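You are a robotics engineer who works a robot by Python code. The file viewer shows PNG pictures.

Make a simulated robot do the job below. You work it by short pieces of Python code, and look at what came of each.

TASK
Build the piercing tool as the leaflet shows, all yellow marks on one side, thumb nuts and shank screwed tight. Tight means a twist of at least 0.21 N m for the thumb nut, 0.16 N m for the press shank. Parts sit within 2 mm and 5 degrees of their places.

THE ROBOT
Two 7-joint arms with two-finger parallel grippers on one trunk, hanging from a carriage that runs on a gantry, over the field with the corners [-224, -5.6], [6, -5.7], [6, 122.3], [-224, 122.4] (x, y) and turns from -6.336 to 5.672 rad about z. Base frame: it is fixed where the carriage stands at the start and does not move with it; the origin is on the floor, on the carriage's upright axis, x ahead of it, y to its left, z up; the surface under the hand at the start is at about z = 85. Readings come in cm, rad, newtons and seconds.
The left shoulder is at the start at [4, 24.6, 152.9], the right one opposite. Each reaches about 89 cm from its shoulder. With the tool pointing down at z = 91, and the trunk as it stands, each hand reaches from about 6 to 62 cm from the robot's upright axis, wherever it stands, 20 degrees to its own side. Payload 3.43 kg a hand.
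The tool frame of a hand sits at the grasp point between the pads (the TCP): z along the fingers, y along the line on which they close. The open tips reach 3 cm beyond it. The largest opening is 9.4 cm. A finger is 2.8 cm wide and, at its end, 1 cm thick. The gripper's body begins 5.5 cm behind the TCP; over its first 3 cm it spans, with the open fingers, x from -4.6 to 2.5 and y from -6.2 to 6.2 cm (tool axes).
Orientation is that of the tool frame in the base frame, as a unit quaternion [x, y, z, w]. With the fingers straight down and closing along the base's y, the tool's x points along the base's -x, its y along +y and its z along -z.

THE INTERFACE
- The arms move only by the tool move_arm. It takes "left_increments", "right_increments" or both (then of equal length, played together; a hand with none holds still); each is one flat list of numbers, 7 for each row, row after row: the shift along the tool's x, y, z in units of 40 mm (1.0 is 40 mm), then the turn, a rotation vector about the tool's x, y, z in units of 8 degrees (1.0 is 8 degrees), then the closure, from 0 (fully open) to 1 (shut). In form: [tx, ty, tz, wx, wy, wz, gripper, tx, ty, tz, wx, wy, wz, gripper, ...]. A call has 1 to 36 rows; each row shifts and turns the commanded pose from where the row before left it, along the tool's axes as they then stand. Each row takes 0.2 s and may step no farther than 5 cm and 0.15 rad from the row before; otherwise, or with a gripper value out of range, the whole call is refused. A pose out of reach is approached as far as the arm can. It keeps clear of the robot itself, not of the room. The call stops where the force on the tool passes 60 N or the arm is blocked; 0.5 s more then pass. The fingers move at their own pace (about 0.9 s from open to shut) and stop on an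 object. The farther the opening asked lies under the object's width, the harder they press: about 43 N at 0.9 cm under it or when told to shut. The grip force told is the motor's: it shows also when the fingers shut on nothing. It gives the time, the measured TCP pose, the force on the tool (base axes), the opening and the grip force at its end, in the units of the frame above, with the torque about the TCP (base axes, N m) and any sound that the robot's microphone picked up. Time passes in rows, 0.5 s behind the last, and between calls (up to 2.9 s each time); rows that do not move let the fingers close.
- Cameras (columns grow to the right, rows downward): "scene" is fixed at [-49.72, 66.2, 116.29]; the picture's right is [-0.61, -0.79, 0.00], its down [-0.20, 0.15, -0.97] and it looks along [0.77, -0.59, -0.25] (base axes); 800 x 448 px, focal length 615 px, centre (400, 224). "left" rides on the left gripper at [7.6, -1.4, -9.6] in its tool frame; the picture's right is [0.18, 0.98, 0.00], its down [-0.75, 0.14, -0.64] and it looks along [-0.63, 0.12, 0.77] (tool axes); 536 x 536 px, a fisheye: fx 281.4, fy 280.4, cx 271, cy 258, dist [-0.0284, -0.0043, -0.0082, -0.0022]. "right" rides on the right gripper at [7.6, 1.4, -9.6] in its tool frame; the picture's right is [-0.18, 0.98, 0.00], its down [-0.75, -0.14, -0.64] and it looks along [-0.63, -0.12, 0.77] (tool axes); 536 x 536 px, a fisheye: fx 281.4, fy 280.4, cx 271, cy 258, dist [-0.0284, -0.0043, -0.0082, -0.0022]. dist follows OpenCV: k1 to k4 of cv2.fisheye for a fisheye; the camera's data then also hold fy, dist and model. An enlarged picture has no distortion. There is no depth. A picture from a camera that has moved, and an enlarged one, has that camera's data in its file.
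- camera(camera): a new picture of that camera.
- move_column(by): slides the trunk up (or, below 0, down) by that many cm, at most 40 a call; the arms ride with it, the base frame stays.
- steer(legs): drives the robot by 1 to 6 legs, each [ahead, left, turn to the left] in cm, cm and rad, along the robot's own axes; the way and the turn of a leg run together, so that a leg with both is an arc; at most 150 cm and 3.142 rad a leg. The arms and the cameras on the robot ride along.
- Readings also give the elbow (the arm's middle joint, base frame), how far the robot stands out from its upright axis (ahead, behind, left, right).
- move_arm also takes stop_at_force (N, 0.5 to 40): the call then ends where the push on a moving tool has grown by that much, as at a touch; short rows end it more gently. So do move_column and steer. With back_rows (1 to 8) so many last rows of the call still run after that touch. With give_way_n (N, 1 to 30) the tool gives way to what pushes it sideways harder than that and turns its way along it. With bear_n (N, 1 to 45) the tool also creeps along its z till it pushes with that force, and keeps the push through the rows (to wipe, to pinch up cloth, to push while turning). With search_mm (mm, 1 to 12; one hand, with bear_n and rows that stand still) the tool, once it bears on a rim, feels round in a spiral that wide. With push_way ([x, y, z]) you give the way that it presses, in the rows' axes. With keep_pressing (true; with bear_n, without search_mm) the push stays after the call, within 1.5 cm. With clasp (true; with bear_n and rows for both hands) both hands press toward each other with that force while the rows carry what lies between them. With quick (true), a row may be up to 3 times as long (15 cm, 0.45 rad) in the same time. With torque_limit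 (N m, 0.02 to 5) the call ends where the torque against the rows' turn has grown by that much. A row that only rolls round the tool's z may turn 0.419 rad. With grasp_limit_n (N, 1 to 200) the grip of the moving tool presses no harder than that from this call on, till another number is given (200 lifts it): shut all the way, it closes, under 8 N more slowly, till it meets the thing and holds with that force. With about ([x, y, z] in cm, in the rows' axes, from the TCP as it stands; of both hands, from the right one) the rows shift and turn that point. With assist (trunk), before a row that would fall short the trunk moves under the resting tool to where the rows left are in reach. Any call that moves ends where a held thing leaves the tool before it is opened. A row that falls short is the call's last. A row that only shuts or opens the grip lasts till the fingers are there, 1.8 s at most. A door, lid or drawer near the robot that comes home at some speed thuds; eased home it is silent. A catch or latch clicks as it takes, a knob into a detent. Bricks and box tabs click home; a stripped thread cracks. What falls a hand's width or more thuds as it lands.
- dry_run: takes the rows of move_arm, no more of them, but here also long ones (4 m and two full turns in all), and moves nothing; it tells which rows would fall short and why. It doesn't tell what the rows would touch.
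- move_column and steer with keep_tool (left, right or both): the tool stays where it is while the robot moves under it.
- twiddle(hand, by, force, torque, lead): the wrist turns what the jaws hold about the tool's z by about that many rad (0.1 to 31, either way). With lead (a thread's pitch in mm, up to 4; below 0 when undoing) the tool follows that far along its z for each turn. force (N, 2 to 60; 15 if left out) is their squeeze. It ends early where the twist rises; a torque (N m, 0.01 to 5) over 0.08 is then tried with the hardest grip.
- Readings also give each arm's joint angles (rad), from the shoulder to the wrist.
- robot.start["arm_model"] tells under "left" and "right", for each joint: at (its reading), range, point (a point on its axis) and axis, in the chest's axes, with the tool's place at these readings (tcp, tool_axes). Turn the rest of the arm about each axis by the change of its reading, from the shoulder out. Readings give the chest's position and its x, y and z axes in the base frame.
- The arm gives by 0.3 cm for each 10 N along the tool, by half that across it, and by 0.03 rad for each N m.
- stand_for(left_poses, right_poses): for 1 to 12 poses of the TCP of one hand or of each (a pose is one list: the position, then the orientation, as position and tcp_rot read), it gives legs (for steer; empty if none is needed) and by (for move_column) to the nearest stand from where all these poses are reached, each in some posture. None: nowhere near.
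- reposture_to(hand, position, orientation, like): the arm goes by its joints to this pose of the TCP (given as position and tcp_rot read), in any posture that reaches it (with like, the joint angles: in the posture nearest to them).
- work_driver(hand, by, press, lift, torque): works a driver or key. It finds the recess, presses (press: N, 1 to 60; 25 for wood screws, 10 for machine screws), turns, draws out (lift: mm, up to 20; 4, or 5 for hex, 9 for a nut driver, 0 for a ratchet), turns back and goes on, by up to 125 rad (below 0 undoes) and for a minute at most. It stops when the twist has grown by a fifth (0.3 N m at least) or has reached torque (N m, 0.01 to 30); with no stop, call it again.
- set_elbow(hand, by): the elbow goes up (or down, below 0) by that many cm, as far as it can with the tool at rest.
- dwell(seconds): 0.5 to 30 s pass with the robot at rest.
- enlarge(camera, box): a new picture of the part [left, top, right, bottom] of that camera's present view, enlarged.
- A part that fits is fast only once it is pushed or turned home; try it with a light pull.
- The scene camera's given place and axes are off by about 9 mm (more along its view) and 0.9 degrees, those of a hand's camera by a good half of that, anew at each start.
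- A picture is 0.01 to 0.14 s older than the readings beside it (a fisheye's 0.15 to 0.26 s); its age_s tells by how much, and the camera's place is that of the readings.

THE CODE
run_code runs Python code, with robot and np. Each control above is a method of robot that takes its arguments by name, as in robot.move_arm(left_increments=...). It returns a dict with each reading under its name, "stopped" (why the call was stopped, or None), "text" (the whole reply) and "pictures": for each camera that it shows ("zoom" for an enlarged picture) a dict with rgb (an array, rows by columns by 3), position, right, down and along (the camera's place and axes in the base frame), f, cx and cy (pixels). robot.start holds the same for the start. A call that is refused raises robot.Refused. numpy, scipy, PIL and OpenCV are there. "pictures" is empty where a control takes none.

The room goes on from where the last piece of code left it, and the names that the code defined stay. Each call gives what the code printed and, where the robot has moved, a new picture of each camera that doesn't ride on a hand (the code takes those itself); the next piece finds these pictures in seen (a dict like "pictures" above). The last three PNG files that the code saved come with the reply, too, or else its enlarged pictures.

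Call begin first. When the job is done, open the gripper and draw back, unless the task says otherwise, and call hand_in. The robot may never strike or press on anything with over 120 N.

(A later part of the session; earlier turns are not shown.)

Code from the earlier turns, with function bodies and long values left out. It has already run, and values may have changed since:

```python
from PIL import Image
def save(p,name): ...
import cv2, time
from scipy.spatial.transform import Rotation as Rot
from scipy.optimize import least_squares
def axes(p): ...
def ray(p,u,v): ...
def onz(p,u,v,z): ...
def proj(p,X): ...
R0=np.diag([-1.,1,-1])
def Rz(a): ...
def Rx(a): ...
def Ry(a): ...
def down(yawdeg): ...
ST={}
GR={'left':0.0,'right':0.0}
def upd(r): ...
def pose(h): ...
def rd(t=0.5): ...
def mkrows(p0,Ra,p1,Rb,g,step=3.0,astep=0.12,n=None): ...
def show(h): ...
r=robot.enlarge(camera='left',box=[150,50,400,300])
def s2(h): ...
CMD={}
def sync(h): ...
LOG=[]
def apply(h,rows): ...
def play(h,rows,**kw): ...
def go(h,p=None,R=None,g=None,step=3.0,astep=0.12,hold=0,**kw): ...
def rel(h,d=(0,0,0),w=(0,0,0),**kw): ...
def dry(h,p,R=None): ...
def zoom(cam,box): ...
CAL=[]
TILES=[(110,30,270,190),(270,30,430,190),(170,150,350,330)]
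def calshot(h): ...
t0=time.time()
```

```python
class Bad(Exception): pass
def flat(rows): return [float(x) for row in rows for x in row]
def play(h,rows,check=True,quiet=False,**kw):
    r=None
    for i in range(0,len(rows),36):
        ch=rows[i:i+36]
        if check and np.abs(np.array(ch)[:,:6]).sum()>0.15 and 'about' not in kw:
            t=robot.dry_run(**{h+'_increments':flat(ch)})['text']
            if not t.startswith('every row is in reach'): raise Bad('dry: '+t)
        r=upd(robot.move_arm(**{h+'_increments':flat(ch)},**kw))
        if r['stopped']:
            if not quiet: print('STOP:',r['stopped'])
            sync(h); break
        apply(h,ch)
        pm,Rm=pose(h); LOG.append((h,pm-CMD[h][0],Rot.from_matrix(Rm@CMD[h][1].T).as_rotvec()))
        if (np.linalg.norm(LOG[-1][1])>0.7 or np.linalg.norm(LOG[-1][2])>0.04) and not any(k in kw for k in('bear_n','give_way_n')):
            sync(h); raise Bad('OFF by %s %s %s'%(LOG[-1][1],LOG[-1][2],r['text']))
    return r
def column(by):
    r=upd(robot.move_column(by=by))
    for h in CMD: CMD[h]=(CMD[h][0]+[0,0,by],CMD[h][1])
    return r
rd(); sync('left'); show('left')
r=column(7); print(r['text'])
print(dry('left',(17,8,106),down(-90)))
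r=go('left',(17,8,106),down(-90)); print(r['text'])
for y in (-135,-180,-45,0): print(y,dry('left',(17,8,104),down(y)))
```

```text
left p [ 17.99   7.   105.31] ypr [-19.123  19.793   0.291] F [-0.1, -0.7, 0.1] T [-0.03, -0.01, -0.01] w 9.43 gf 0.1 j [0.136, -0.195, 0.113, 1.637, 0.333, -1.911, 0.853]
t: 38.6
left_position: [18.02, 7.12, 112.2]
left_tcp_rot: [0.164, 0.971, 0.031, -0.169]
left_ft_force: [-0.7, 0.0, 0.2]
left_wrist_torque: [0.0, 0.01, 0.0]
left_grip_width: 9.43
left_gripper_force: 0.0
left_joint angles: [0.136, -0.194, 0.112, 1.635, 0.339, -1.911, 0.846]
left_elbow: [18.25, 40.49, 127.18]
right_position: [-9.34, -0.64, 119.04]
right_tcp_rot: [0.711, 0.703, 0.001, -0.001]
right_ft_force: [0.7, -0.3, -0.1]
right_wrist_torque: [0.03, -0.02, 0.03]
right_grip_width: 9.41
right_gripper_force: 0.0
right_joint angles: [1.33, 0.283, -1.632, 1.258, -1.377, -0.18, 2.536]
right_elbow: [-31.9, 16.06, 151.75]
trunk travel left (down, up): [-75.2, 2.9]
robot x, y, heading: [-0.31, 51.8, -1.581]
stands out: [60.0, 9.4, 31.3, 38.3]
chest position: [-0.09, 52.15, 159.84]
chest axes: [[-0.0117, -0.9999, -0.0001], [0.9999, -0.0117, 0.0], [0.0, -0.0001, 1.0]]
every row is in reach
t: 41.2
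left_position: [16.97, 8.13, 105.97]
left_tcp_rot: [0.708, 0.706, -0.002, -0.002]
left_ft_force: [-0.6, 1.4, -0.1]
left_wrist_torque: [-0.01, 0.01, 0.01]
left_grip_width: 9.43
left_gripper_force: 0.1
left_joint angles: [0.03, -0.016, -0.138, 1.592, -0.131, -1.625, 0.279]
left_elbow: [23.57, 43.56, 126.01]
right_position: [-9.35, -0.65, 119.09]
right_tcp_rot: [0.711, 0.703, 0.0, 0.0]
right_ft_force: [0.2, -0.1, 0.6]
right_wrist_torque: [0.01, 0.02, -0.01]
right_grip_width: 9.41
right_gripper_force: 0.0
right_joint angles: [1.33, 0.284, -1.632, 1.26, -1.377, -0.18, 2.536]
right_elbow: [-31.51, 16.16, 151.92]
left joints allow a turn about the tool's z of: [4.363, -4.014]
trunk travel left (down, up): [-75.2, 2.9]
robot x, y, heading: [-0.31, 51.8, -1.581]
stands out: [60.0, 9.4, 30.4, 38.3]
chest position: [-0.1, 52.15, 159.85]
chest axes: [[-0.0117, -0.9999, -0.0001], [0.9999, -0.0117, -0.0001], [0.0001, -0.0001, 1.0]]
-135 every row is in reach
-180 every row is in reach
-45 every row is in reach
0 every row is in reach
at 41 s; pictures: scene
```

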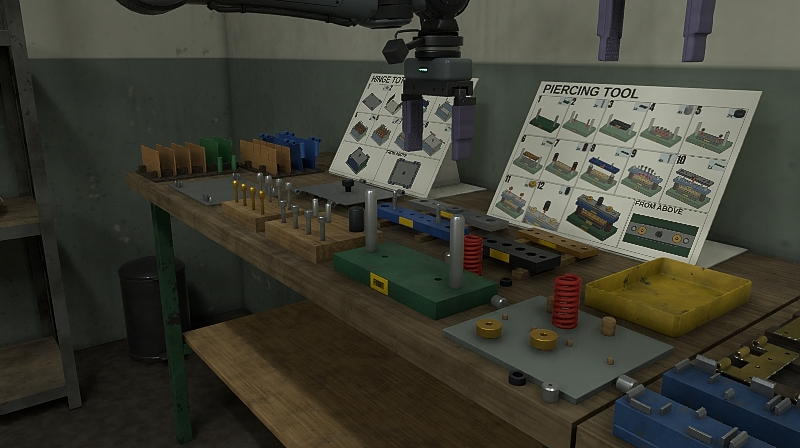

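```python
CAL=CAL[:5]
def ori(yaw,rx=0,ry=0): return Rx(np.radians(rx))@Ry(np.radians(ry))@down(yaw)
LOG.clear()
for p,yaw,tilt in [((17,8,103),-90,(0,0)),((17,8,103),-135,(0,0)),((14,8,103),-180,(0,0)),((14,0,103),-180,(0,0)),((17,8,103),-90,(15,0)),((17,8,103),-90,(-15,0)),((17,8,103),-45,(0,0)),((20,8,103),0,(0,0)),((20,0,103),0,(0,0)),((20,6,103),0,(0,15)),((17,8,103),-90,(0,0))]:
    try:
        go('left',p,ori(yaw,*tilt)); d=calshot('left'); print(LOG[-1][1],np.degrees(LOG[-1][2]),ST['left_joint angles'])
    except Bad as e: print(p,yaw,tilt,e)
import pickle
pickle.dump(CAL,open('cal.pkl','wb'))
def mont(ps,name,cols=3,gain=1.6):
    ims=[np.clip(np.asarray(p['rgb'] if isinstance(p,dict) else p,float)*gain,0,255).astype(np.uint8) for p in ps]
    H=max(i.shape[0] for i in ims);W=max(i.shape[1] for i in ims); rows=(len(ims)+cols-1)//cols
    M=np.zeros((rows*H,cols*W,3),np.uint8)
    for k,i in enumerate(ims): M[k//cols*H:k//cols*H+i.shape[0],k%cols*W:k%cols*W+i.shape[1]]=i
    Image.fromarray(M).save(name)
mont(CAL[7]['tiles']+CAL[12]['tiles'],'a.png')
```

```text
[ 0.    0.03 -0.07] [0.243 0.081 0.162] [0.038, -0.005, -0.15, 1.503, -0.122, -1.543, 0.286]
[-0.03  0.02 -0.12] [-0.062 -0.15   0.284] [0.065, 0.012, -0.103, 1.473, -0.492, -1.534, -0.175]
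[ 0.    0.03 -0.22] [ 0.229 -0.115 -0.115] [0.138, 0.026, -0.154, 1.395, -0.834, -1.51, -0.574]
[0.08 0.19 0.  ] [ 0.344 -0.115  0.115] [0.391, 0.035, -0.209, 1.072, -0.749, -1.41, -0.634]
[-0.11 -0.03 -0.15] [0.114 0.321 0.042] [0.187, -0.066, -0.086, 1.299, -0.094, -1.751, 0.208]
[-0.09  0.01 -0.12] [-0.114  0.203  0.3  ] [-0.082, 0.106, -0.276, 1.634, -0.012, -1.274, 0.319]
[-0.1  -0.01 -0.08] [-0.106  0.044  0.078] [0.042, -0.023, -0.229, 1.492, 0.342, -1.531, 0.686]
[-0.08 -0.04 -0.07] [-0.115  0.     0.229] [0.065, -0.044, -0.199, 1.466, 0.703, -1.524, 1.086]
[ 0.02  0.   -0.11] [0.115 0.    0.229] [0.311, -0.106, -0.091, 1.148, 0.618, -1.443, 1.091]
[-0.16 -0.01 -0.11] [0.03  0.174 0.227] [0.124, -0.216, 0.344, 1.422, -0.34, -1.55, 1.613]
[-0.04  0.15 -0.18] [ 0.     0.162 -0.081] [0.134, 0.047, -0.075, 1.396, -0.955, -1.497, 1.037]
at 67 s; pictures: scene, a.png
```

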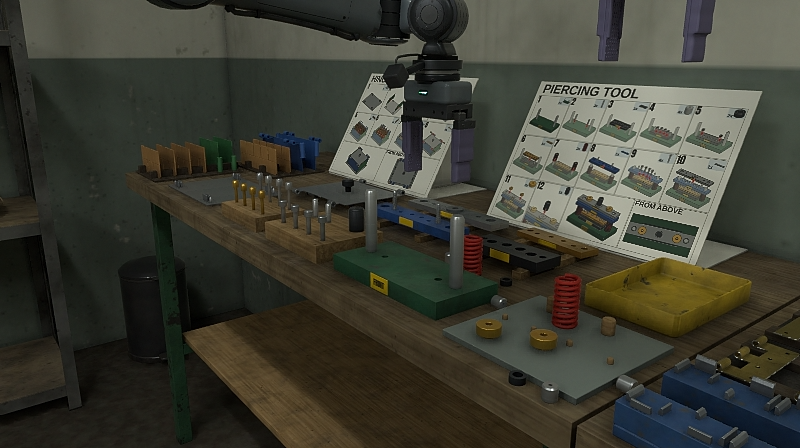

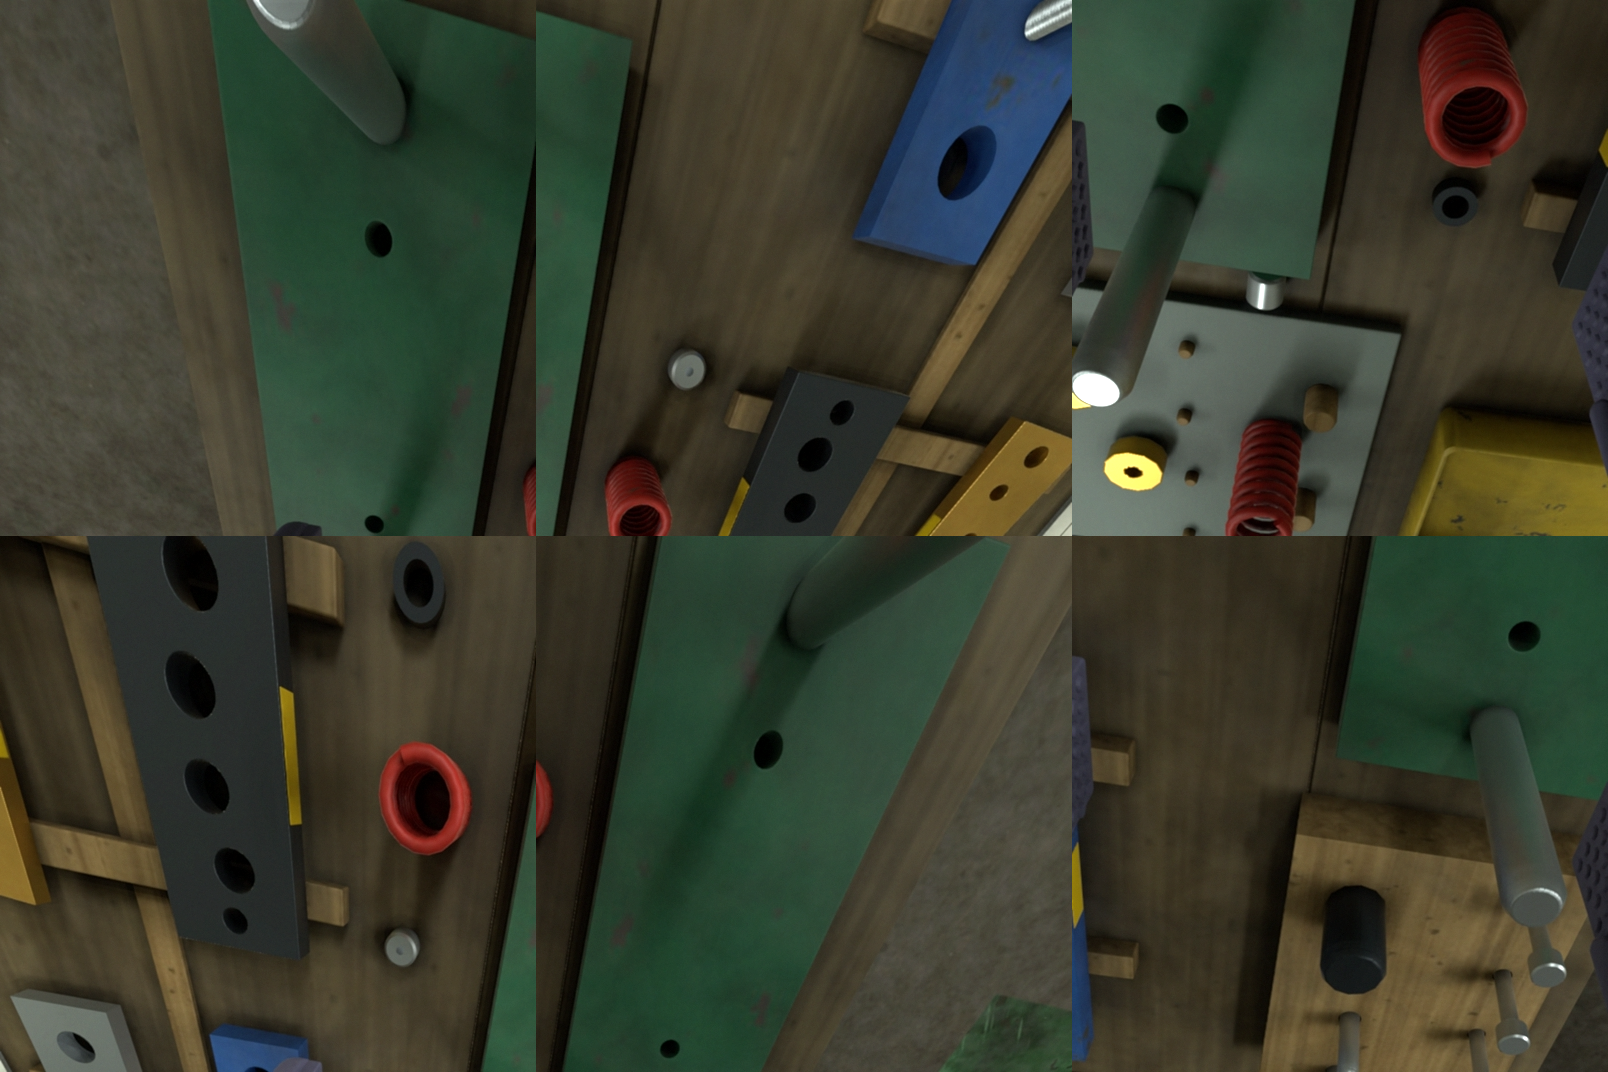

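```python
def orth(M):
    U,s,Vt=np.linalg.svd(M); return U@Vt
ts=[];Rs=[]
for d in CAL:
    p,R=d['meas']; f=d['fish']; ts.append(R.T@(np.array(f['position'])-p)); Rs.append(R.T@axes(f).T)
print(np.mean(ts,0),np.std(ts,0)); RN=orth(np.mean(Rs,0)); print(RN.T, np.std(Rs,0).max())
HE={'left':(np.mean(ts,0),RN)}
NOM={'left':(np.mean(ts,0),RN)}
def withpose(p,pos,Rc):
    q=dict(p); q['position']=np.array(pos); q['right'],q['down'],q['along']=Rc[:,0],Rc[:,1],Rc[:,2]; return q
def wc(p,h,tcp):
    t,Rc=HE[h]; return withpose(p,tcp[0]+tcp[1]@t,tcp[1]@Rc)
def ortho(p,z,x0,x1,y0,y1,s=40):
    xs=np.arange(x0,x1,1/s); ys=np.arange(y1,y0,-1/s); X,Y=np.meshgrid(xs,ys)
    P=np.stack([X,Y,np.full_like(X,z)],-1); uv=proj(p,P).astype(np.float32)
    return cv2.remap(np.asarray(p['rgb']),uv[...,0],uv[...,1],cv2.INTER_CUBIC)
def grid(im,x0,x1,y0,y1,s,st=2,gain=1.7):
    im=np.clip(im*float(gain),0,255).astype(np.uint8).copy()
    for x in np.arange(np.ceil(x0/st)*st,x1,st):
        u=int(round((x-x0)*s)); cv2.line(im,(u,0),(u,8),(255,255,0),1); cv2.putText(im,'%g'%x,(u-8,20),0,0.4,(255,255,0),1)
        for y in np.arange(np.ceil(y0/st)*st,y1,st): cv2.circle(im,(u,int(round((y1-y)*s))),1,(0,255,255),-1)
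    for y in np.arange(np.ceil(y0/st)*st,y1,st):
        v=int(round((y1-y)*s)); cv2.putText(im,'%g'%y,(2,v+4),0,0.4,(255,255,0),1)
    return im
def top(ps,z,x0,x1,y0,y1,s=30,st=2,gain=1.7):
    out=None
    for p in ps:
        o=ortho(p,z,x0,x1,y0,y1,s); out=o if out is None else np.where(o.sum(-1,keepdims=True)>0,o,out)
    return grid(out,x0,x1,y0,y1,s,st,gain)
def sv(im,n): Image.fromarray(im).save(n)
for k,n in((5,'a'),(4,'b')):
    d=CAL[k]; sv(top([wc(q,'left',d['cmd']) for q in [d['fish']]+d['tiles']],87.5,-4,44,-18,24,s=26),n+'.png')
```

```text
[ 7.581 -1.321 -9.771] [0.076 0.081 0.119]
[[ 0.184  0.983 -0.001]
 [-0.754  0.14  -0.642]
 [-0.631  0.119  0.767]] 0.0013870890859117694
at 67 s; pictures: a.png, b.png
```

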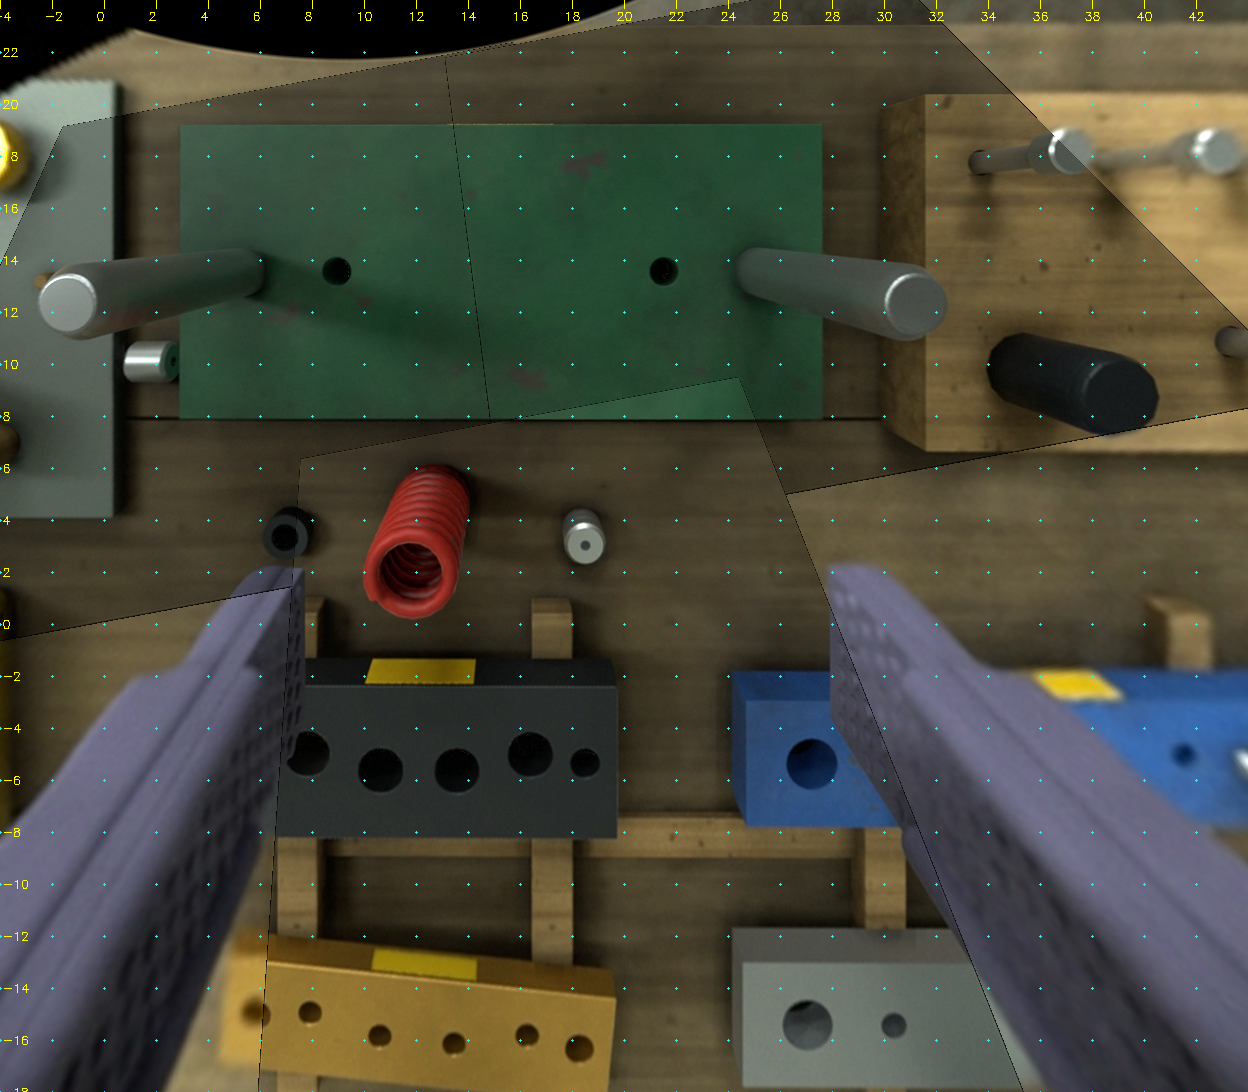

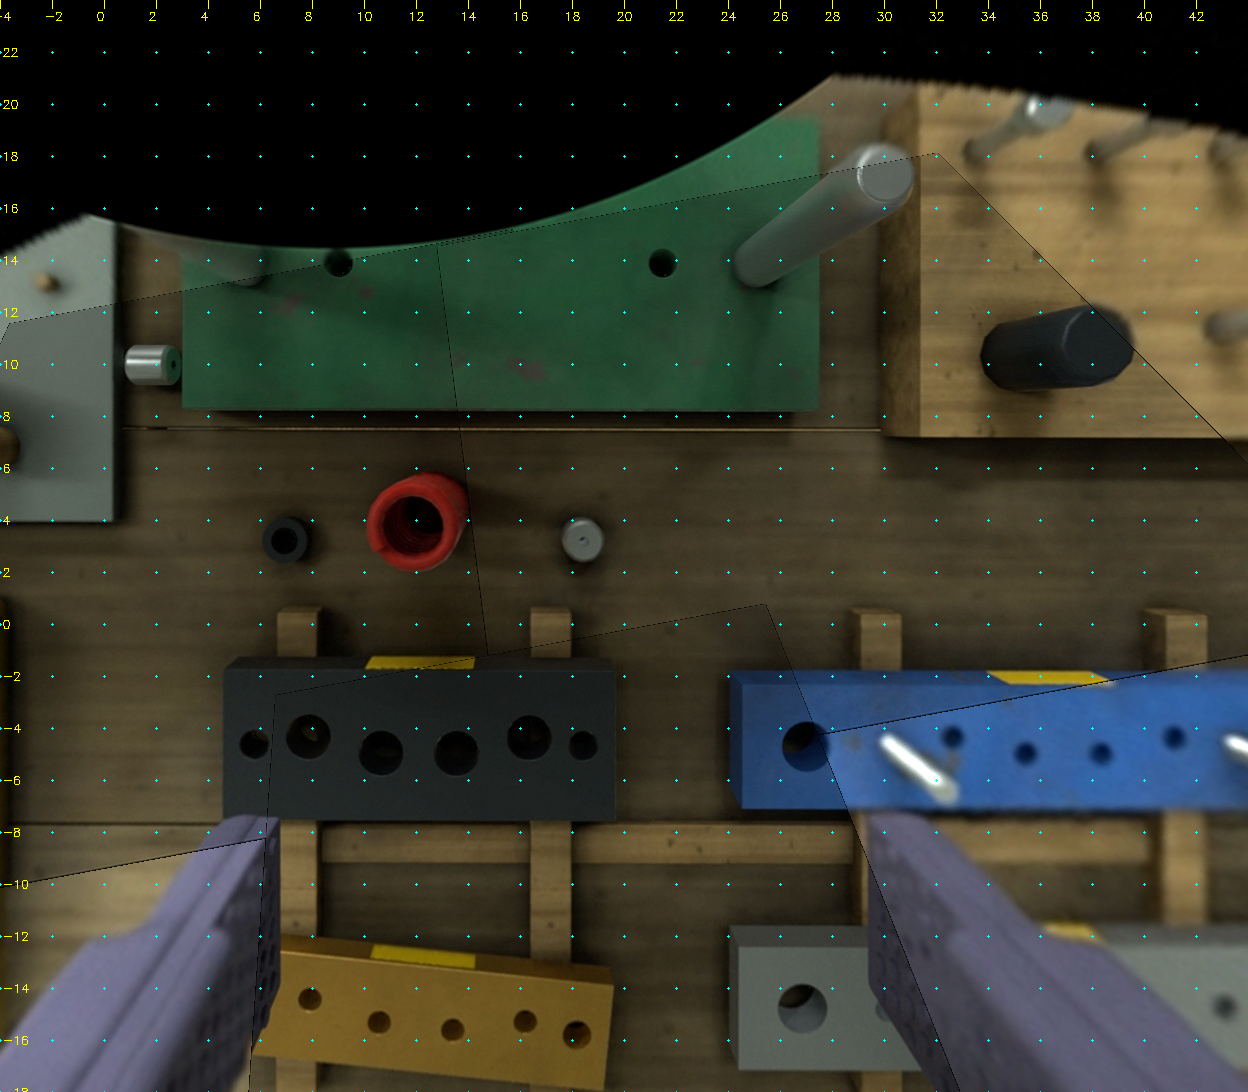

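```python
from scipy.ndimage import gaussian_filter, map_coordinates
def fitcirc(p,c,r,search=0.6,rtol=0.12,s=80,arc=None,dbg=False,sig=1.2,fixr=False,band=0.07):
    # horizontal circle near c=(x,y,z)
    h=r*(1+rtol)+search+0.25
    x0,y1=c[0]-h,c[1]+h
    im=ortho(p,c[2],x0,c[0]+h,c[1]-h,y1,s).astype(float)
    valid=(im.sum(-1)>0)
    L=np.sqrt(im+4); 
    gx=np.stack([gaussian_filter(L[...,k],sig,order=(0,1)) for k in range(3)],-1); gy=np.stack([gaussian_filter(L[...,k],sig,order=(1,0)) for k in range(3)],-1)
    vm=cv2.erode(valid.astype(np.uint8),np.ones((11,11),np.uint8))>0
    gx*=vm[...,None]; gy*=vm[...,None]
    th=np.linspace(0,2*np.pi,72,endpoint=False) if arc is None else np.radians(np.linspace(arc[0],arc[1],60))
    cs,sn=np.cos(th),-np.sin(th)
    H,W=valid.shape; cu,cv=h*s,h*s
    off=np.arange(-search*s,search*s+1,2); U,V=np.meshgrid(cu+off,cv+off); best=(-1,)
    for rr in np.arange(r*(1-rtol)*s,r*(1+rtol)*s+0.01,1.5):
        uu=np.clip(np.round(U[...,None]+rr*cs).astype(int),0,W-1); vv=np.clip(np.round(V[...,None]+rr*sn).astype(int),0,H-1)
        g=np.linalg.norm(gx[vv,uu]*cs[:,None]+gy[vv,uu]*sn[:,None],axis=-1)
        sc=np.sqrt(g).mean(-1); k=np.unravel_index(sc.argmax(),sc.shape)
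        if sc[k]>best[0]: best=(sc[k],U[k],V[k],rr)
    q=np.array(best[1:],float)
    if fixr: q[2]=r*s
    for it in range(3):
        dr=np.arange(-band*s,band*s+0.01,0.25)
        uu=q[0]+(q[2]+dr[None])*cs[:,None]; vv=q[1]+(q[2]+dr[None])*sn[:,None]
        g=np.sqrt(sum((map_coordinates(gx[...,k],[vv,uu],order=1)*cs[:,None]+map_coordinates(gy[...,k],[vv,uu],order=1)*sn[:,None])**2 for k in range(3)))
        k=g.argmax(1); gm=g.max(1); ok=(k>0)&(k<len(dr)-1)&(gm>0.25*np.median(gm))&(gm>0)
        eu=uu[np.arange(len(th)),k][ok]; ev=vv[np.arange(len(th)),k][ok]
        if ok.sum()<10: return None
        f=(lambda q:np.hypot(eu-q[0],ev-q[1])-(r*s if fixr else q[2]))
        q=least_squares(f,q,loss='cauchy',f_scale=0.8).x
    res=f(q); inl=(np.abs(res)<1.5).sum()/len(th)
    out=dict(c=np.array([x0+q[0]/s,y1-q[1]/s,c[2]]),r=q[2]/s,inl=inl,score=best[0])
    if dbg:
        d=np.clip(255*(im/255)**0.6,0,255).astype(np.uint8).copy()
        for a,b,e in zip(eu,ev,res): d[int(round(b))%H,int(round(a))%W]=(255,0,0) if abs(e)<1.5 else (0,255,255)
        cv2.drawMarker(d,(int(round(q[0])),int(round(q[1]))),(0,255,0),0,7); out['img']=d
    return out
LM=dict(h1=([9,13.7,88],0.52),h2=([21.5,13.7,88],0.52),d0=([5.9,-4.5,88.5],0.52),d1=([8,-4.2,88.5],0.82),d2=([10.7,-4.8,88.5],0.82),d3=([13.6,-4.8,88.5],0.82),d4=([16.3,-4.2,88.5],0.82),d5=([18.3,-4.5,88.5],0.52),
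 s1=([8,-14.2,87.7],0.42),s2=([10.6,-15.1,87.7],0.42),s3=([13.4,-15.4,87.7],0.42),s4=([16.2,-15.1,87.7],0.42),s5=([18.2,-15.6,87.7],0.52),b0=([26.6,-4.5,88.5],0.92),t0=([26.4,-14.3,88.3],0.92),sp=([7,3.3,86.8],0.5))
def inview(p,X,r,m=8):
    X=np.asarray(X,float)
    if (X-p['position'])@p['along']<=0: return False
    uv=proj(p,X+np.array([[r,0,0],[-r,0,0],[0,r,0],[0,-r,0]])); H,W=p['rgb'].shape[:2]
    return (uv.min()>m) and uv[:,0].max()<W-m and uv[:,1].max()<H-m
def collect(CAL,search):
    OB=[]
    for i,d in enumerate(CAL):
        for t in d['tiles']:
            p=wc(t,d['h'],d['cmd'])
            for n,(X,r) in LM.items():
                if not inview(p,X,r+0.1): continue
                o=fitcirc(p,X,r,search=search,rtol=0.1,s=60)
                if o and o['inl']>0.75:
                    v=axes(p)@(o['c']-p['position']); OB.append((i,n,v/np.linalg.norm(v),o['r']/np.linalg.norm(v),o['c'],o['inl']))
    return OB
OB=collect(CAL,0.9); print(len(OB))
for n in LM: print(n,[(o[0],tuple(np.round(o[4][:2],1).tolist())) for o in OB if o[1]==n])
```

```text
155
h1 [(0, (9.0, 13.7)), (1, (9.1, 13.7)), (5, (9.1, 13.6)), (6, (8.9, 13.9)), (7, (9.1, 14.2)), (8, (9.1, 14.1)), (9, (9.2, 13.5)), (10, (9.1, 13.9)), (13, (9.6, 13.8)), (14, (9.7, 13.6)), (15, (9.1, 13.6))]
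h2 [(0, (21.3, 13.7)), (0, (21.3, 13.7)), (1, (21.3, 13.7)), (2, (21.3, 13.7)), (3, (21.4, 13.7)), (4, (21.4, 13.8)), (5, (21.4, 13.6)), (6, (21.3, 13.9)), (7, (21.5, 14.2)), (8, (21.4, 14.1)), (9, (21.5, 13.5)), (10, (21.5, 13.9)), (11, (21.8, 13.6)), (12, (22.0, 13.6)), (12, (22.0, 13.6)), (14, (22.1, 13.6)), (15, (21.5, 13.6))]
d0 [(3, (6.1, -4.3)), (4, (6.1, -4.2)), (6, (5.9, -4.3)), (11, (6.4, -4.4)), (14, (6.7, -4.5))]
d1 [(0, (8.0, -3.9)), (4, (8.1, -3.9)), (6, (7.9, -4.0)), (10, (8.2, -3.9)), (11, (8.4, -4.1))]
d2 [(0, (10.7, -4.5)), (1, (10.8, -4.6)), (3, (10.8, -4.6)), (4, (10.8, -4.5)), (5, (10.8, -4.7)), (9, (11.0, -4.9)), (10, (10.9, -4.5)), (11, (11.1, -4.7)), (15, (10.9, -4.8))]
d3 [(3, (13.6, -4.6)), (5, (13.6, -4.8)), (6, (13.5, -4.6)), (7, (13.7, -4.3)), (8, (13.7, -4.3)), (10, (13.7, -4.5)), (15, (13.7, -4.8))]
d4 [(0, (16.2, -4.0)), (1, (16.3, -4.0)), (2, (16.3, -4.0)), (3, (16.3, -4.0)), (4, (16.3, -3.9)), (5, (16.4, -4.2)), (9, (16.5, -4.3)), (15, (16.4, -4.2))]
d5 [(0, (18.2, -4.3)), (1, (18.3, -4.3)), (3, (18.3, -4.3)), (5, (18.4, -4.5)), (6, (18.3, -4.3)), (7, (18.5, -4.0)), (9, (18.5, -4.6)), (12, (18.8, -4.5)), (13, (18.8, -4.5)), (14, (18.9, -4.6)), (15, (18.4, -4.5))]
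s1 [(0, (7.9, -14.5)), (1, (7.9, -14.5)), (3, (8.0, -14.5)), (4, (8.0, -14.3)), (5, (8.0, -14.7)), (6, (7.7, -14.6)), (10, (8.1, -14.4)), (14, (8.6, -14.6)), (15, (8.0, -14.8))]
s2 [(0, (10.5, -15.4)), (1, (10.6, -15.4)), (3, (10.6, -15.3)), (4, (10.6, -15.2)), (5, (10.6, -15.6)), (6, (10.4, -15.4)), (10, (10.8, -15.3)), (13, (11.1, -15.4)), (14, (11.2, -15.5)), (15, (10.7, -15.6))]
s3 [(0, (13.3, -15.6)), (1, (13.4, -15.7)), (2, (13.3, -15.6)), (3, (13.5, -15.6)), (4, (13.4, -15.4)), (5, (13.5, -15.9)), (6, (13.2, -15.7)), (8, (13.5, -15.3)), (10, (13.6, -15.6)), (13, (13.9, -15.7)), (14, (14.0, -15.8)), (15, (13.5, -16.0))]
s4 [(0, (16.1, -15.3)), (1, (16.1, -15.4)), (2, (16.1, -15.2)), (3, (16.2, -15.3)), (4, (16.2, -15.1)), (5, (16.2, -15.6)), (7, (16.3, -15.1)), (8, (16.3, -15.0)), (10, (16.4, -15.3)), (13, (16.7, -15.3)), (14, (16.8, -15.4)), (15, (16.3, -15.6))]
s5 [(0, (18.1, -15.8)), (1, (18.1, -15.9)), (2, (18.0, -15.8)), (3, (18.2, -15.8)), (4, (18.2, -15.6)), (5, (18.2, -16.1)), (7, (18.3, -15.6)), (8, (18.3, -15.5)), (10, (18.4, -15.8)), (13, (18.7, -15.9)), (14, (18.8, -16.0)), (15, (18.3, -16.1))]
b0 [(0, (26.5, -4.3)), (1, (26.6, -4.4)), (2, (26.5, -4.4)), (5, (26.8, -4.5)), (7, (26.9, -4.0)), (8, (26.8, -4.1)), (9, (26.9, -4.6)), (10, (26.9, -4.3)), (11, (27.0, -4.5)), (13, (27.2, -4.5)), (15, (26.8, -4.6))]
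t0 [(1, (26.5, -14.2)), (2, (26.5, -14.2)), (4, (26.5, -14.2)), (5, (26.7, -14.4)), (8, (26.8, -14.0)), (10, (26.8, -14.1)), (11, (26.9, -14.3)), (12, (27.0, -14.4)), (15, (26.8, -14.5))]
sp [(3, (6.6, 3.1)), (5, (6.7, 3.0)), (10, (6.8, 3.3)), (11, (6.9, 3.0)), (12, (7.2, 2.9)), (14, (7.3, 2.8)), (15, (6.7, 3.0))]
at 67 s; pictures: none, as the robot has not moved
```

```python
def rv2(v): return Rot.from_rotvec(v).as_matrix()
def lg(R): return Rot.from_matrix(R).as_rotvec()
def ba(CAL,OB,groups,h,sp=0.03,sr=0.1,fixLM=None):
    names=sorted(set(o[1] for o in OB)); nV=len(CAL); nG=max(groups)+1
    oi=np.array([o[0] for o in OB]); on=np.array([names.index(o[1]) for o in OB]); ov=np.array([o[2] for o in OB])
    t0,Rc0=NOM[h]; piv=np.array([17,8,103.])
    Pc=np.array([d['cmd'][0] for d in CAL]); Rc_=np.array([d['cmd'][1] for d in CAL]); Pm=np.array([d['meas'][0] for d in CAL]); Rm=np.array([d['meas'][1] for d in CAL]); G=np.array(groups)
    def un(x):
        he=x[:6]; g=x[6:6+6*nG].reshape(-1,6); v=x[6+6*nG:6+6*nG+6*nV].reshape(-1,6); L=x[6+6*nG+6*nV:].reshape(-1,3)
        Rg=rv2(g[G,3:]); P=piv+np.einsum('nij,nj->ni',Rg,Pc-piv)+g[G,:3]+v[:,:3]; R=rv2(v[:,3:])@Rg@Rc_
        return he,g,v,L,P,R
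    def f(x):
        he,g,v,L,P,R=un(x)
        C=P+R@(t0+he[:3]); RC=R@Rc0@rv2(he[3:])
        w=np.einsum('nji,nj->ni',RC[oi],L[on]-C[oi]); w/=np.linalg.norm(w,axis=1,keepdims=True)
        e=(w-ov)/0.0005; e=e/np.sqrt(1+(e**2).sum(1,keepdims=True)/9)**0.5
        out=[e.ravel(),(v[:,:3]/sp).ravel(),(v[:,3:]/np.radians(sr)).ravel(),((P-Pm)/0.07).ravel(),(lg(R@Rm.transpose(0,2,1))/np.radians(0.15)).ravel(),he[:3]/0.5,he[3:]/0.01]
        if fixLM: out+= [(L[i]-fixLM[n])/0.02 for i,n in enumerate(names) if n in fixLM]
        return np.concatenate(out)
    x=np.concatenate([np.zeros(6+6*nG+6*nV)]+[np.array(LM[n][0],float) for n in names])
    s=least_squares(f,x); he,g,v,L,P,R=un(s.x)
    cov=np.linalg.inv(s.jac.T@s.jac); sd=np.sqrt(np.diag(cov))
    print('he',he[:3],np.degrees(he[3:]),'sd',sd[:3],np.degrees(sd[3:6])); print('g',g[:,:3],np.degrees(g[:,3:])); print('v',np.c_[v[:,:3],np.degrees(v[:,3:])])
    e=np.linalg.norm(s.fun[:3*len(OB)].reshape(-1,3),axis=1); print('res',np.percentile(e,[50,90,100]))
    C=P+R@(t0+he[:3])
    for i,n in enumerate(names):
        rr=np.median([o[3]*np.linalg.norm(L[i]-C[o[0]]) for o in OB if o[1]==n]); print(n,L[i],'dia %.3f'%(2*rr))
    return (t0+he[:3],Rc0@rv2(he[3:])),dict(zip(names,L)),g,P,R
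he,LL,g,P,R=ba(CAL,OB,[0]*5+[1]*(len(CAL)-5),'left')
```

```text
he [0.069 0.382 0.645] [ 0.202 -0.186 -0.096] sd [0.026 0.021 0.079] [0.049 0.069 0.084]
g [[ 0.008 -0.031  0.07 ]
 [-0.062  0.041 -0.12 ]] [[ 0.074 -0.014  0.267]
 [ 0.018  0.083  0.152]]
v [[ 0.039 -0.03  -0.014 -0.028 -0.064  0.018]
 [-0.01   0.023  0.01   0.038  0.01   0.008]
 [ 0.015  0.041  0.012 -0.005 -0.016  0.042]
 [-0.025  0.008 -0.02   0.016  0.07  -0.005]
 [-0.019 -0.041  0.012 -0.031  0.025 -0.007]
 [ 0.042  0.01   0.03   0.044 -0.023 -0.03 ]
 [ 0.029 -0.016 -0.027  0.027 -0.152  0.089]
 [ 0.008 -0.013 -0.023  0.048 -0.059 -0.05 ]
 [ 0.047  0.062  0.05   0.128 -0.111 -0.018]
 [-0.055 -0.005 -0.005  0.028  0.138 -0.183]
 [-0.023 -0.031  0.01  -0.135  0.085 -0.036]
 [-0.046 -0.021  0.019 -0.207  0.055 -0.049]
 [-0.034  0.011  0.02  -0.057  0.034  0.104]
 [ 0.007 -0.014 -0.025 -0.014 -0.036  0.052]
 [ 0.015  0.023 -0.014  0.122 -0.004  0.065]
 [ 0.01  -0.007 -0.035  0.047  0.046 -0.018]]
res [0.339 0.757 1.49 ]
b0 [26.917 -4.153 87.848] dia 1.837
d0 [ 6.394 -4.167 87.852] dia 1.077
d1 [ 8.402 -3.857 87.868] dia 1.638
d2 [11.103 -4.452 87.862] dia 1.641
d3 [13.908 -4.448 87.859] dia 1.644
d4 [16.602 -3.854 87.845] dia 1.636
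d5 [18.603 -4.146 87.839] dia 1.076
h1 [ 9.369 13.845 87.553] dia 1.065
h2 [21.565 13.864 87.559] dia 1.067
s1 [  8.34  -14.084  87.25 ] dia 0.830
s2 [ 10.965 -14.957  87.233] dia 0.829
s3 [ 13.76  -15.226  87.231] dia 0.834
s4 [ 16.508 -14.885  87.235] dia 0.835
s5 [ 18.476 -15.397  87.217] dia 1.036
sp [ 6.842  3.113 85.87 ] dia 1.073
t0 [ 26.946 -14.201  87.401] dia 1.835
at 67 s; pictures: none, as the robot has not moved
```

```python
HE['left']=he
for n in LL: LM[n]=(LL[n],LM[n][1])
piv=np.array([17,8,103.]); Rg=rv2(g[1,3:]); CMD['left']=(piv+Rg@(CMD['left'][0]-piv)+g[1,:3],Rg@CMD['left'][1])
for i,d in enumerate(CAL): d['est']=(P[i],R[i])
def shot(h,box=None):
    p=robot.camera(camera=h)['pictures'][h] if box is None else zoom(h,box)
    q=wc(p,h,CMD[h]); q['tcp']=(CMD[h][0].copy(),CMD[h][1].copy()); q['h']=h; return q
FISH={'left':CAL[0]['fish']}
def look(h,X,size=4.0):
    # zoom so that about size cm round X fills the picture
    f=wc(FISH[h],h,CMD[h]); uv=proj(f,X); dist=np.linalg.norm(np.asarray(X)-f['position'])
    hw=max(30,0.5*size/dist*281)
    u=np.clip(uv[0],hw,536-hw); v=np.clip(uv[1],hw,536-hw)
    return shot(h,[u-hw,v-hw,u+hw,v+hw])
def views(h):
    rd(0.5); return [shot(h)]+[shot(h,b) for b in TILES]
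go('left',(36,10,103),down(-90)); V1=views('left')
z=zoom('scene',(300,95,430,168)); 
go('left',(38,-2,103),down(-90)); V2=views('left')
sv(top(V1,88,22,56,-4,26,s=34),'a.png'); sv(top(V2,87.8,22,56,-20,10,s=34),'b.png'); save(z,'c.png'); show('left')
```

```text
left p [ 38.04  -2.12 103.06] ypr [-89.838   0.     -0.162] F [-0.1, -0.4, -0.1] T [-0.02, 0.01, 0.01] w 9.43 gf 0.1 j [0.478, 0.309, 0.093, 0.855, -0.88, -1.271, 0.641]
at 71 s; pictures: scene, a.png, b.png, c.png
```

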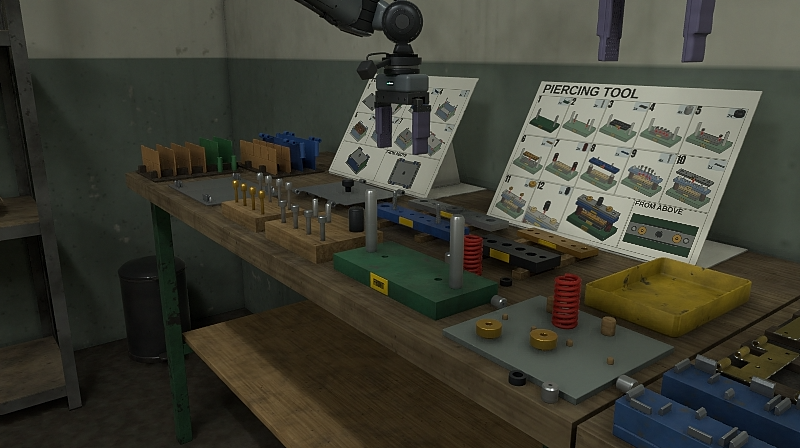

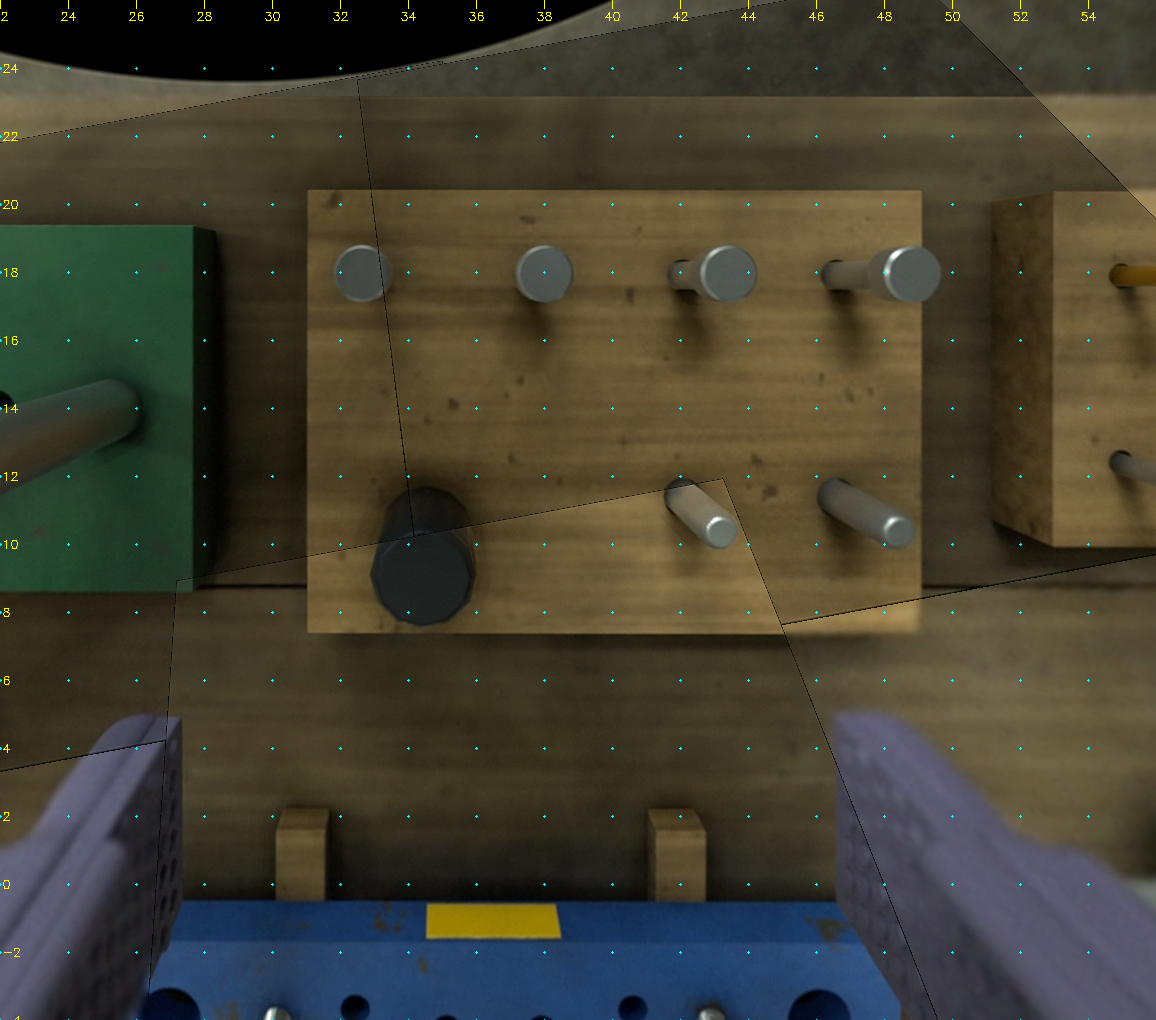

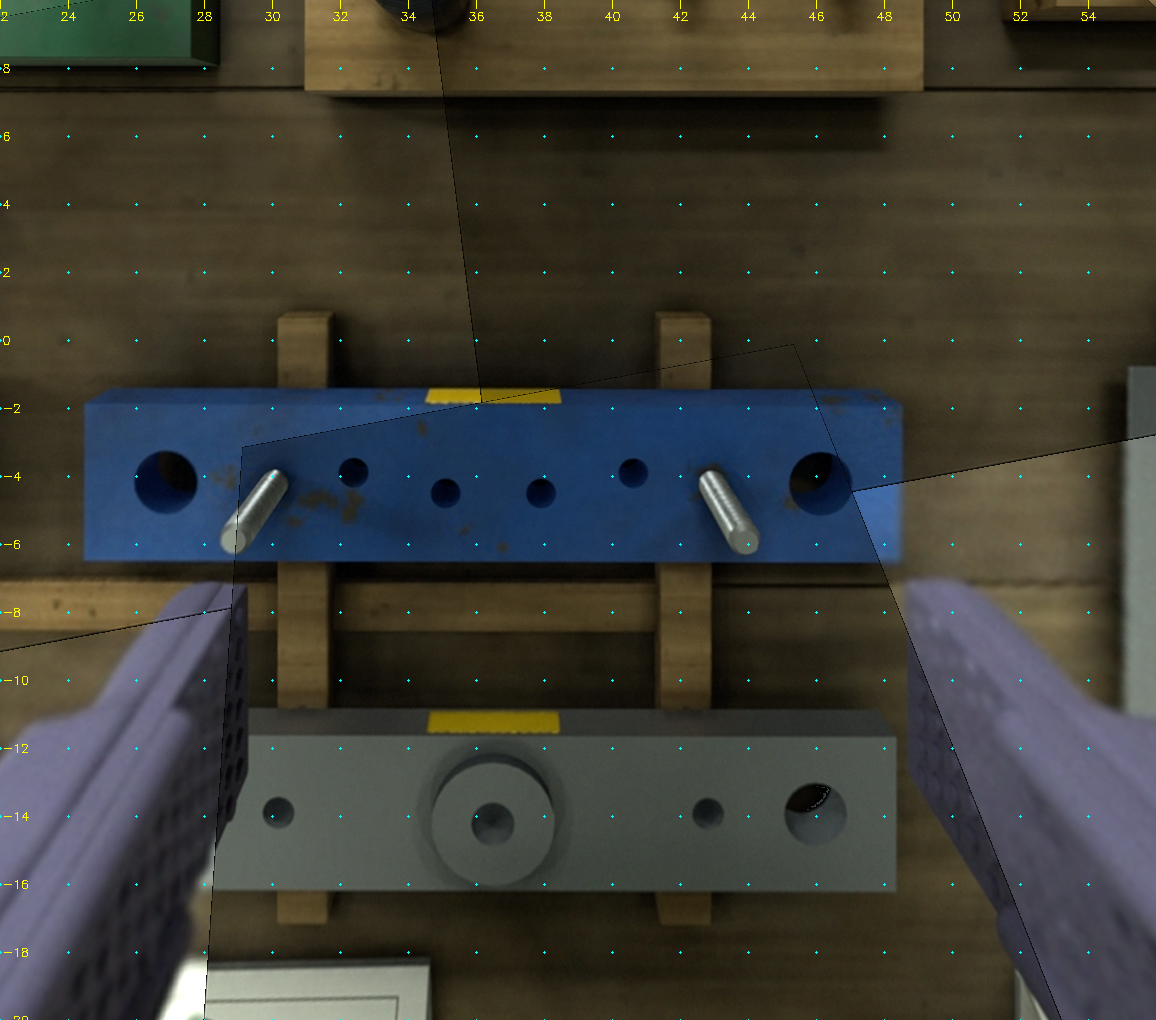

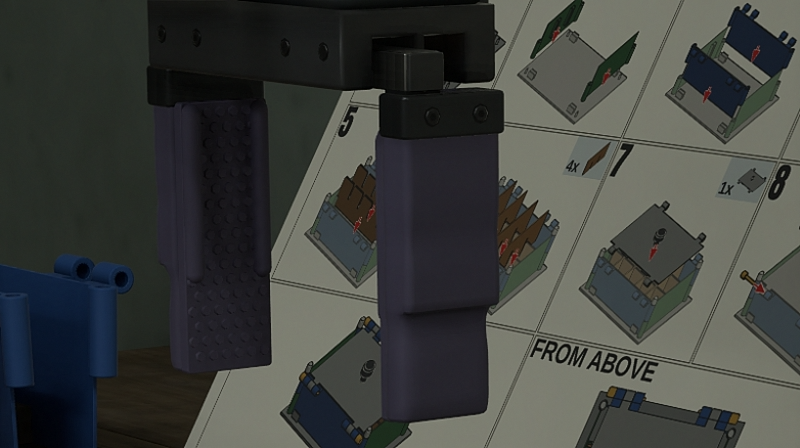

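```python
def tri(rays):
    A=np.zeros((3,3));b=np.zeros(3)
    for o,d in rays:
        M=np.eye(3)-np.outer(d,d); A+=M; b+=M@o
    X=np.linalg.solve(A,b); return X,[round(float(np.linalg.norm(np.cross(X-o,d))),3) for o,d in rays]
def tricirc(ps,X,r,search=0.4,rtol=0.15,minin=0.6,name=None,it=2,verbose=True,s=80,**kw):
    X=np.array(X,float)
    for k in range(it):
        rays=[];rs=[];ims=[]
        for p in ps:
            if not inview(p,X,r): continue
            o=fitcirc(p,X,r,search=search if k==0 else min(search,0.2),rtol=rtol,dbg=True,s=s,**kw)
            if o: ims.append(o['img'])
            if o and o['inl']>minin:
                d=o['c']-p['position']; rays.append((p['position'],d/np.linalg.norm(d))); rs.append(o['r'])
        if len(rays)<2: print('too few',len(rays)); break
        X,e=tri(rays)
    if verbose and len(rays)>1: print(X,'dia',np.round(2*np.array(rs),3),'err',e)
    if name and ims: mont(ims,name,cols=6,gain=1)
    return X
CP=[wc(t,'left',d['est']) for d in CAL for t in d['tiles']]
PT2=tricirc(CP,[25.1,13.87,96.7],0.65,search=0.7,name='a.png',s=50)
PT1=tricirc(CP,[5.85,13.85,96.7],0.65,search=0.7,name='b.png',s=50)
go('left',(44,11,102),down(0)); V3=views('left')
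go('left',(40,14,102),down(0)); V4=views('left')
mont([V3[3],V4[3],V4[0]],'c.png')
```

```text
[25.053 13.841 97.232] dia [1.41  1.331 1.406 1.379 1.411 1.417 1.418 1.408] err [0.01, 0.024, 0.021, 0.014, 0.005, 0.018, 0.018, 0.001]
[ 5.885 13.827 97.197] dia [1.377 1.332 1.278 1.312 1.252 1.231 1.315] err [0.018, 0.012, 0.057, 0.03, 0.022, 0.02, 0.024]
at 76 s; pictures: scene, a.png, b.png, c.png
```

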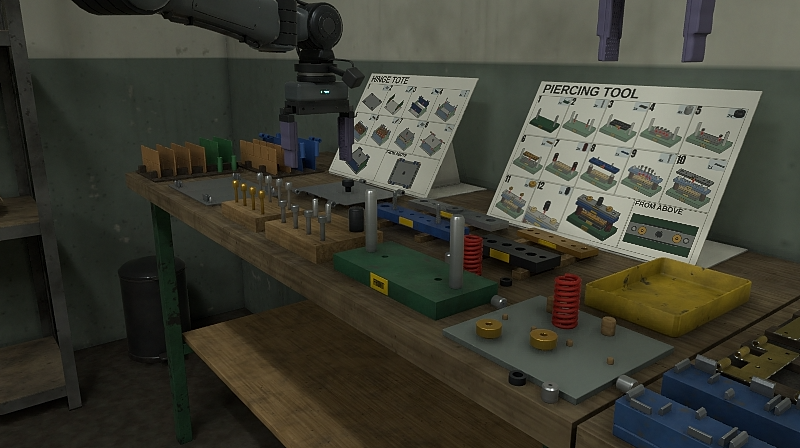

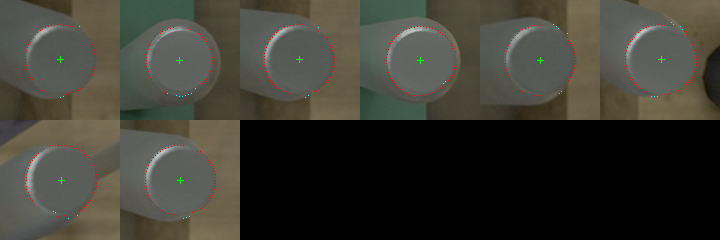

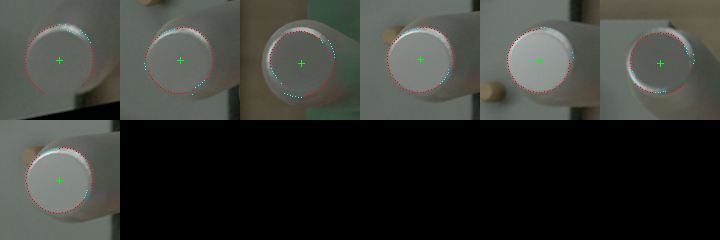

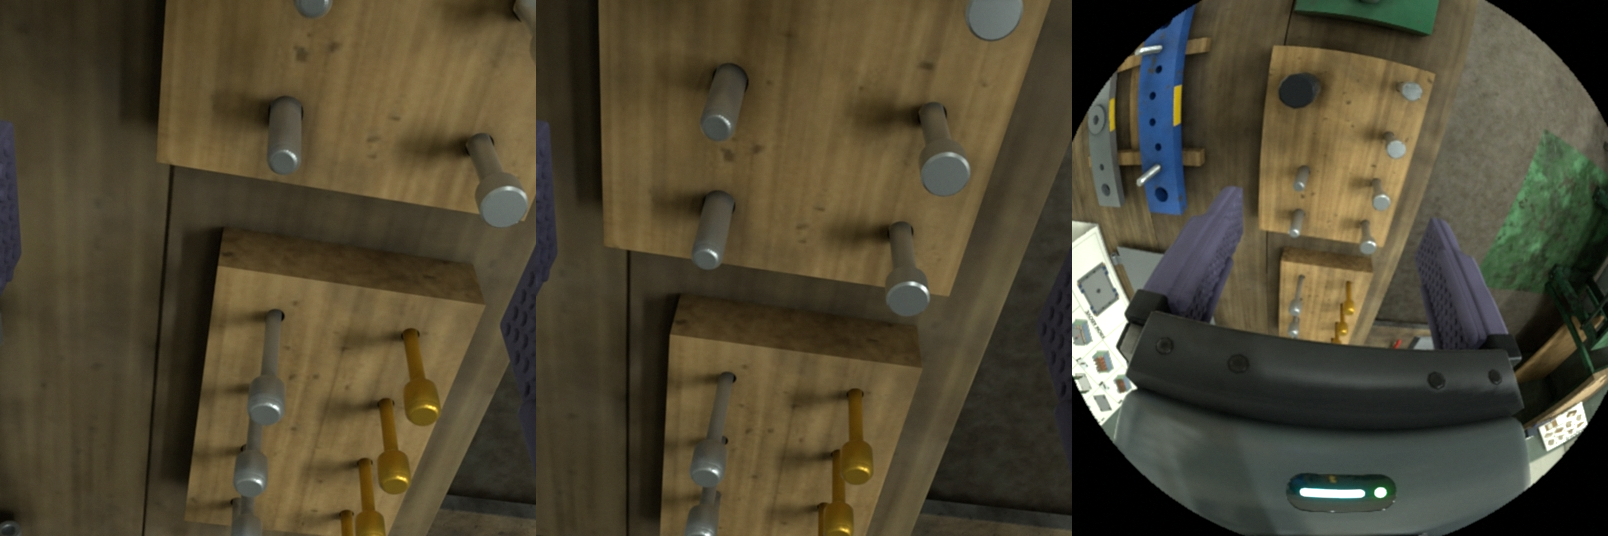

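```python
VV=V1[1:]+V2[1:]+V3[1:]+V4[1:]
DW=[tricirc(VV,[x,11.4,91.3],0.38,search=0.4,rtol=0.2,name=n,s=100) for x,n in((42.05,'a.png'),(46.55,None))]
PU=[tricirc(VV,[x,17.9,92.0],0.68,search=0.5,name=n) for x,n in((33.05,None),(37.55,None),(42.05,'b.png'),(46.55,None))]
SH=tricirc(VV,[34.5,10.5,92.0],1.1,search=0.6,rtol=0.2,name='c.png',s=50)
print(tricirc(VV,[46.2,-4.2,87.85],0.92)); print(tricirc(VV,[26.9,-4.2,87.85],0.92))
```

```text
[42.081 11.331 91.314] dia [0.758 0.688 0.826 0.822 0.8  ] err [0.054, 0.093, 0.061, 0.05, 0.034]
[46.689 11.327 91.171] dia [0.769 0.808] err [0.019, 0.019]
[33.    17.895 91.627] dia [1.449 1.262 1.364] err [0.027, 0.031, 0.046]
[37.547 17.858 91.779] dia [1.281 1.362] err [0.021, 0.021]
[42.124 17.902 91.745] dia [1.416 1.267 1.409] err [0.007, 0.008, 0.014]
[46.64  17.901 91.789] dia [1.417 1.387 1.418] err [0.018, 0.024, 0.006]
[34.51  10.269 91.177] dia [2.592 2.601] err [0.017, 0.017]
[46.338 -4.421 87.562] dia [1.859 1.867] err [0.048, 0.048]
[46.338 -4.421 87.562]
too few 1
[26.9  -4.2  87.85]
at 76 s; pictures: a.png, b.png, c.png
```

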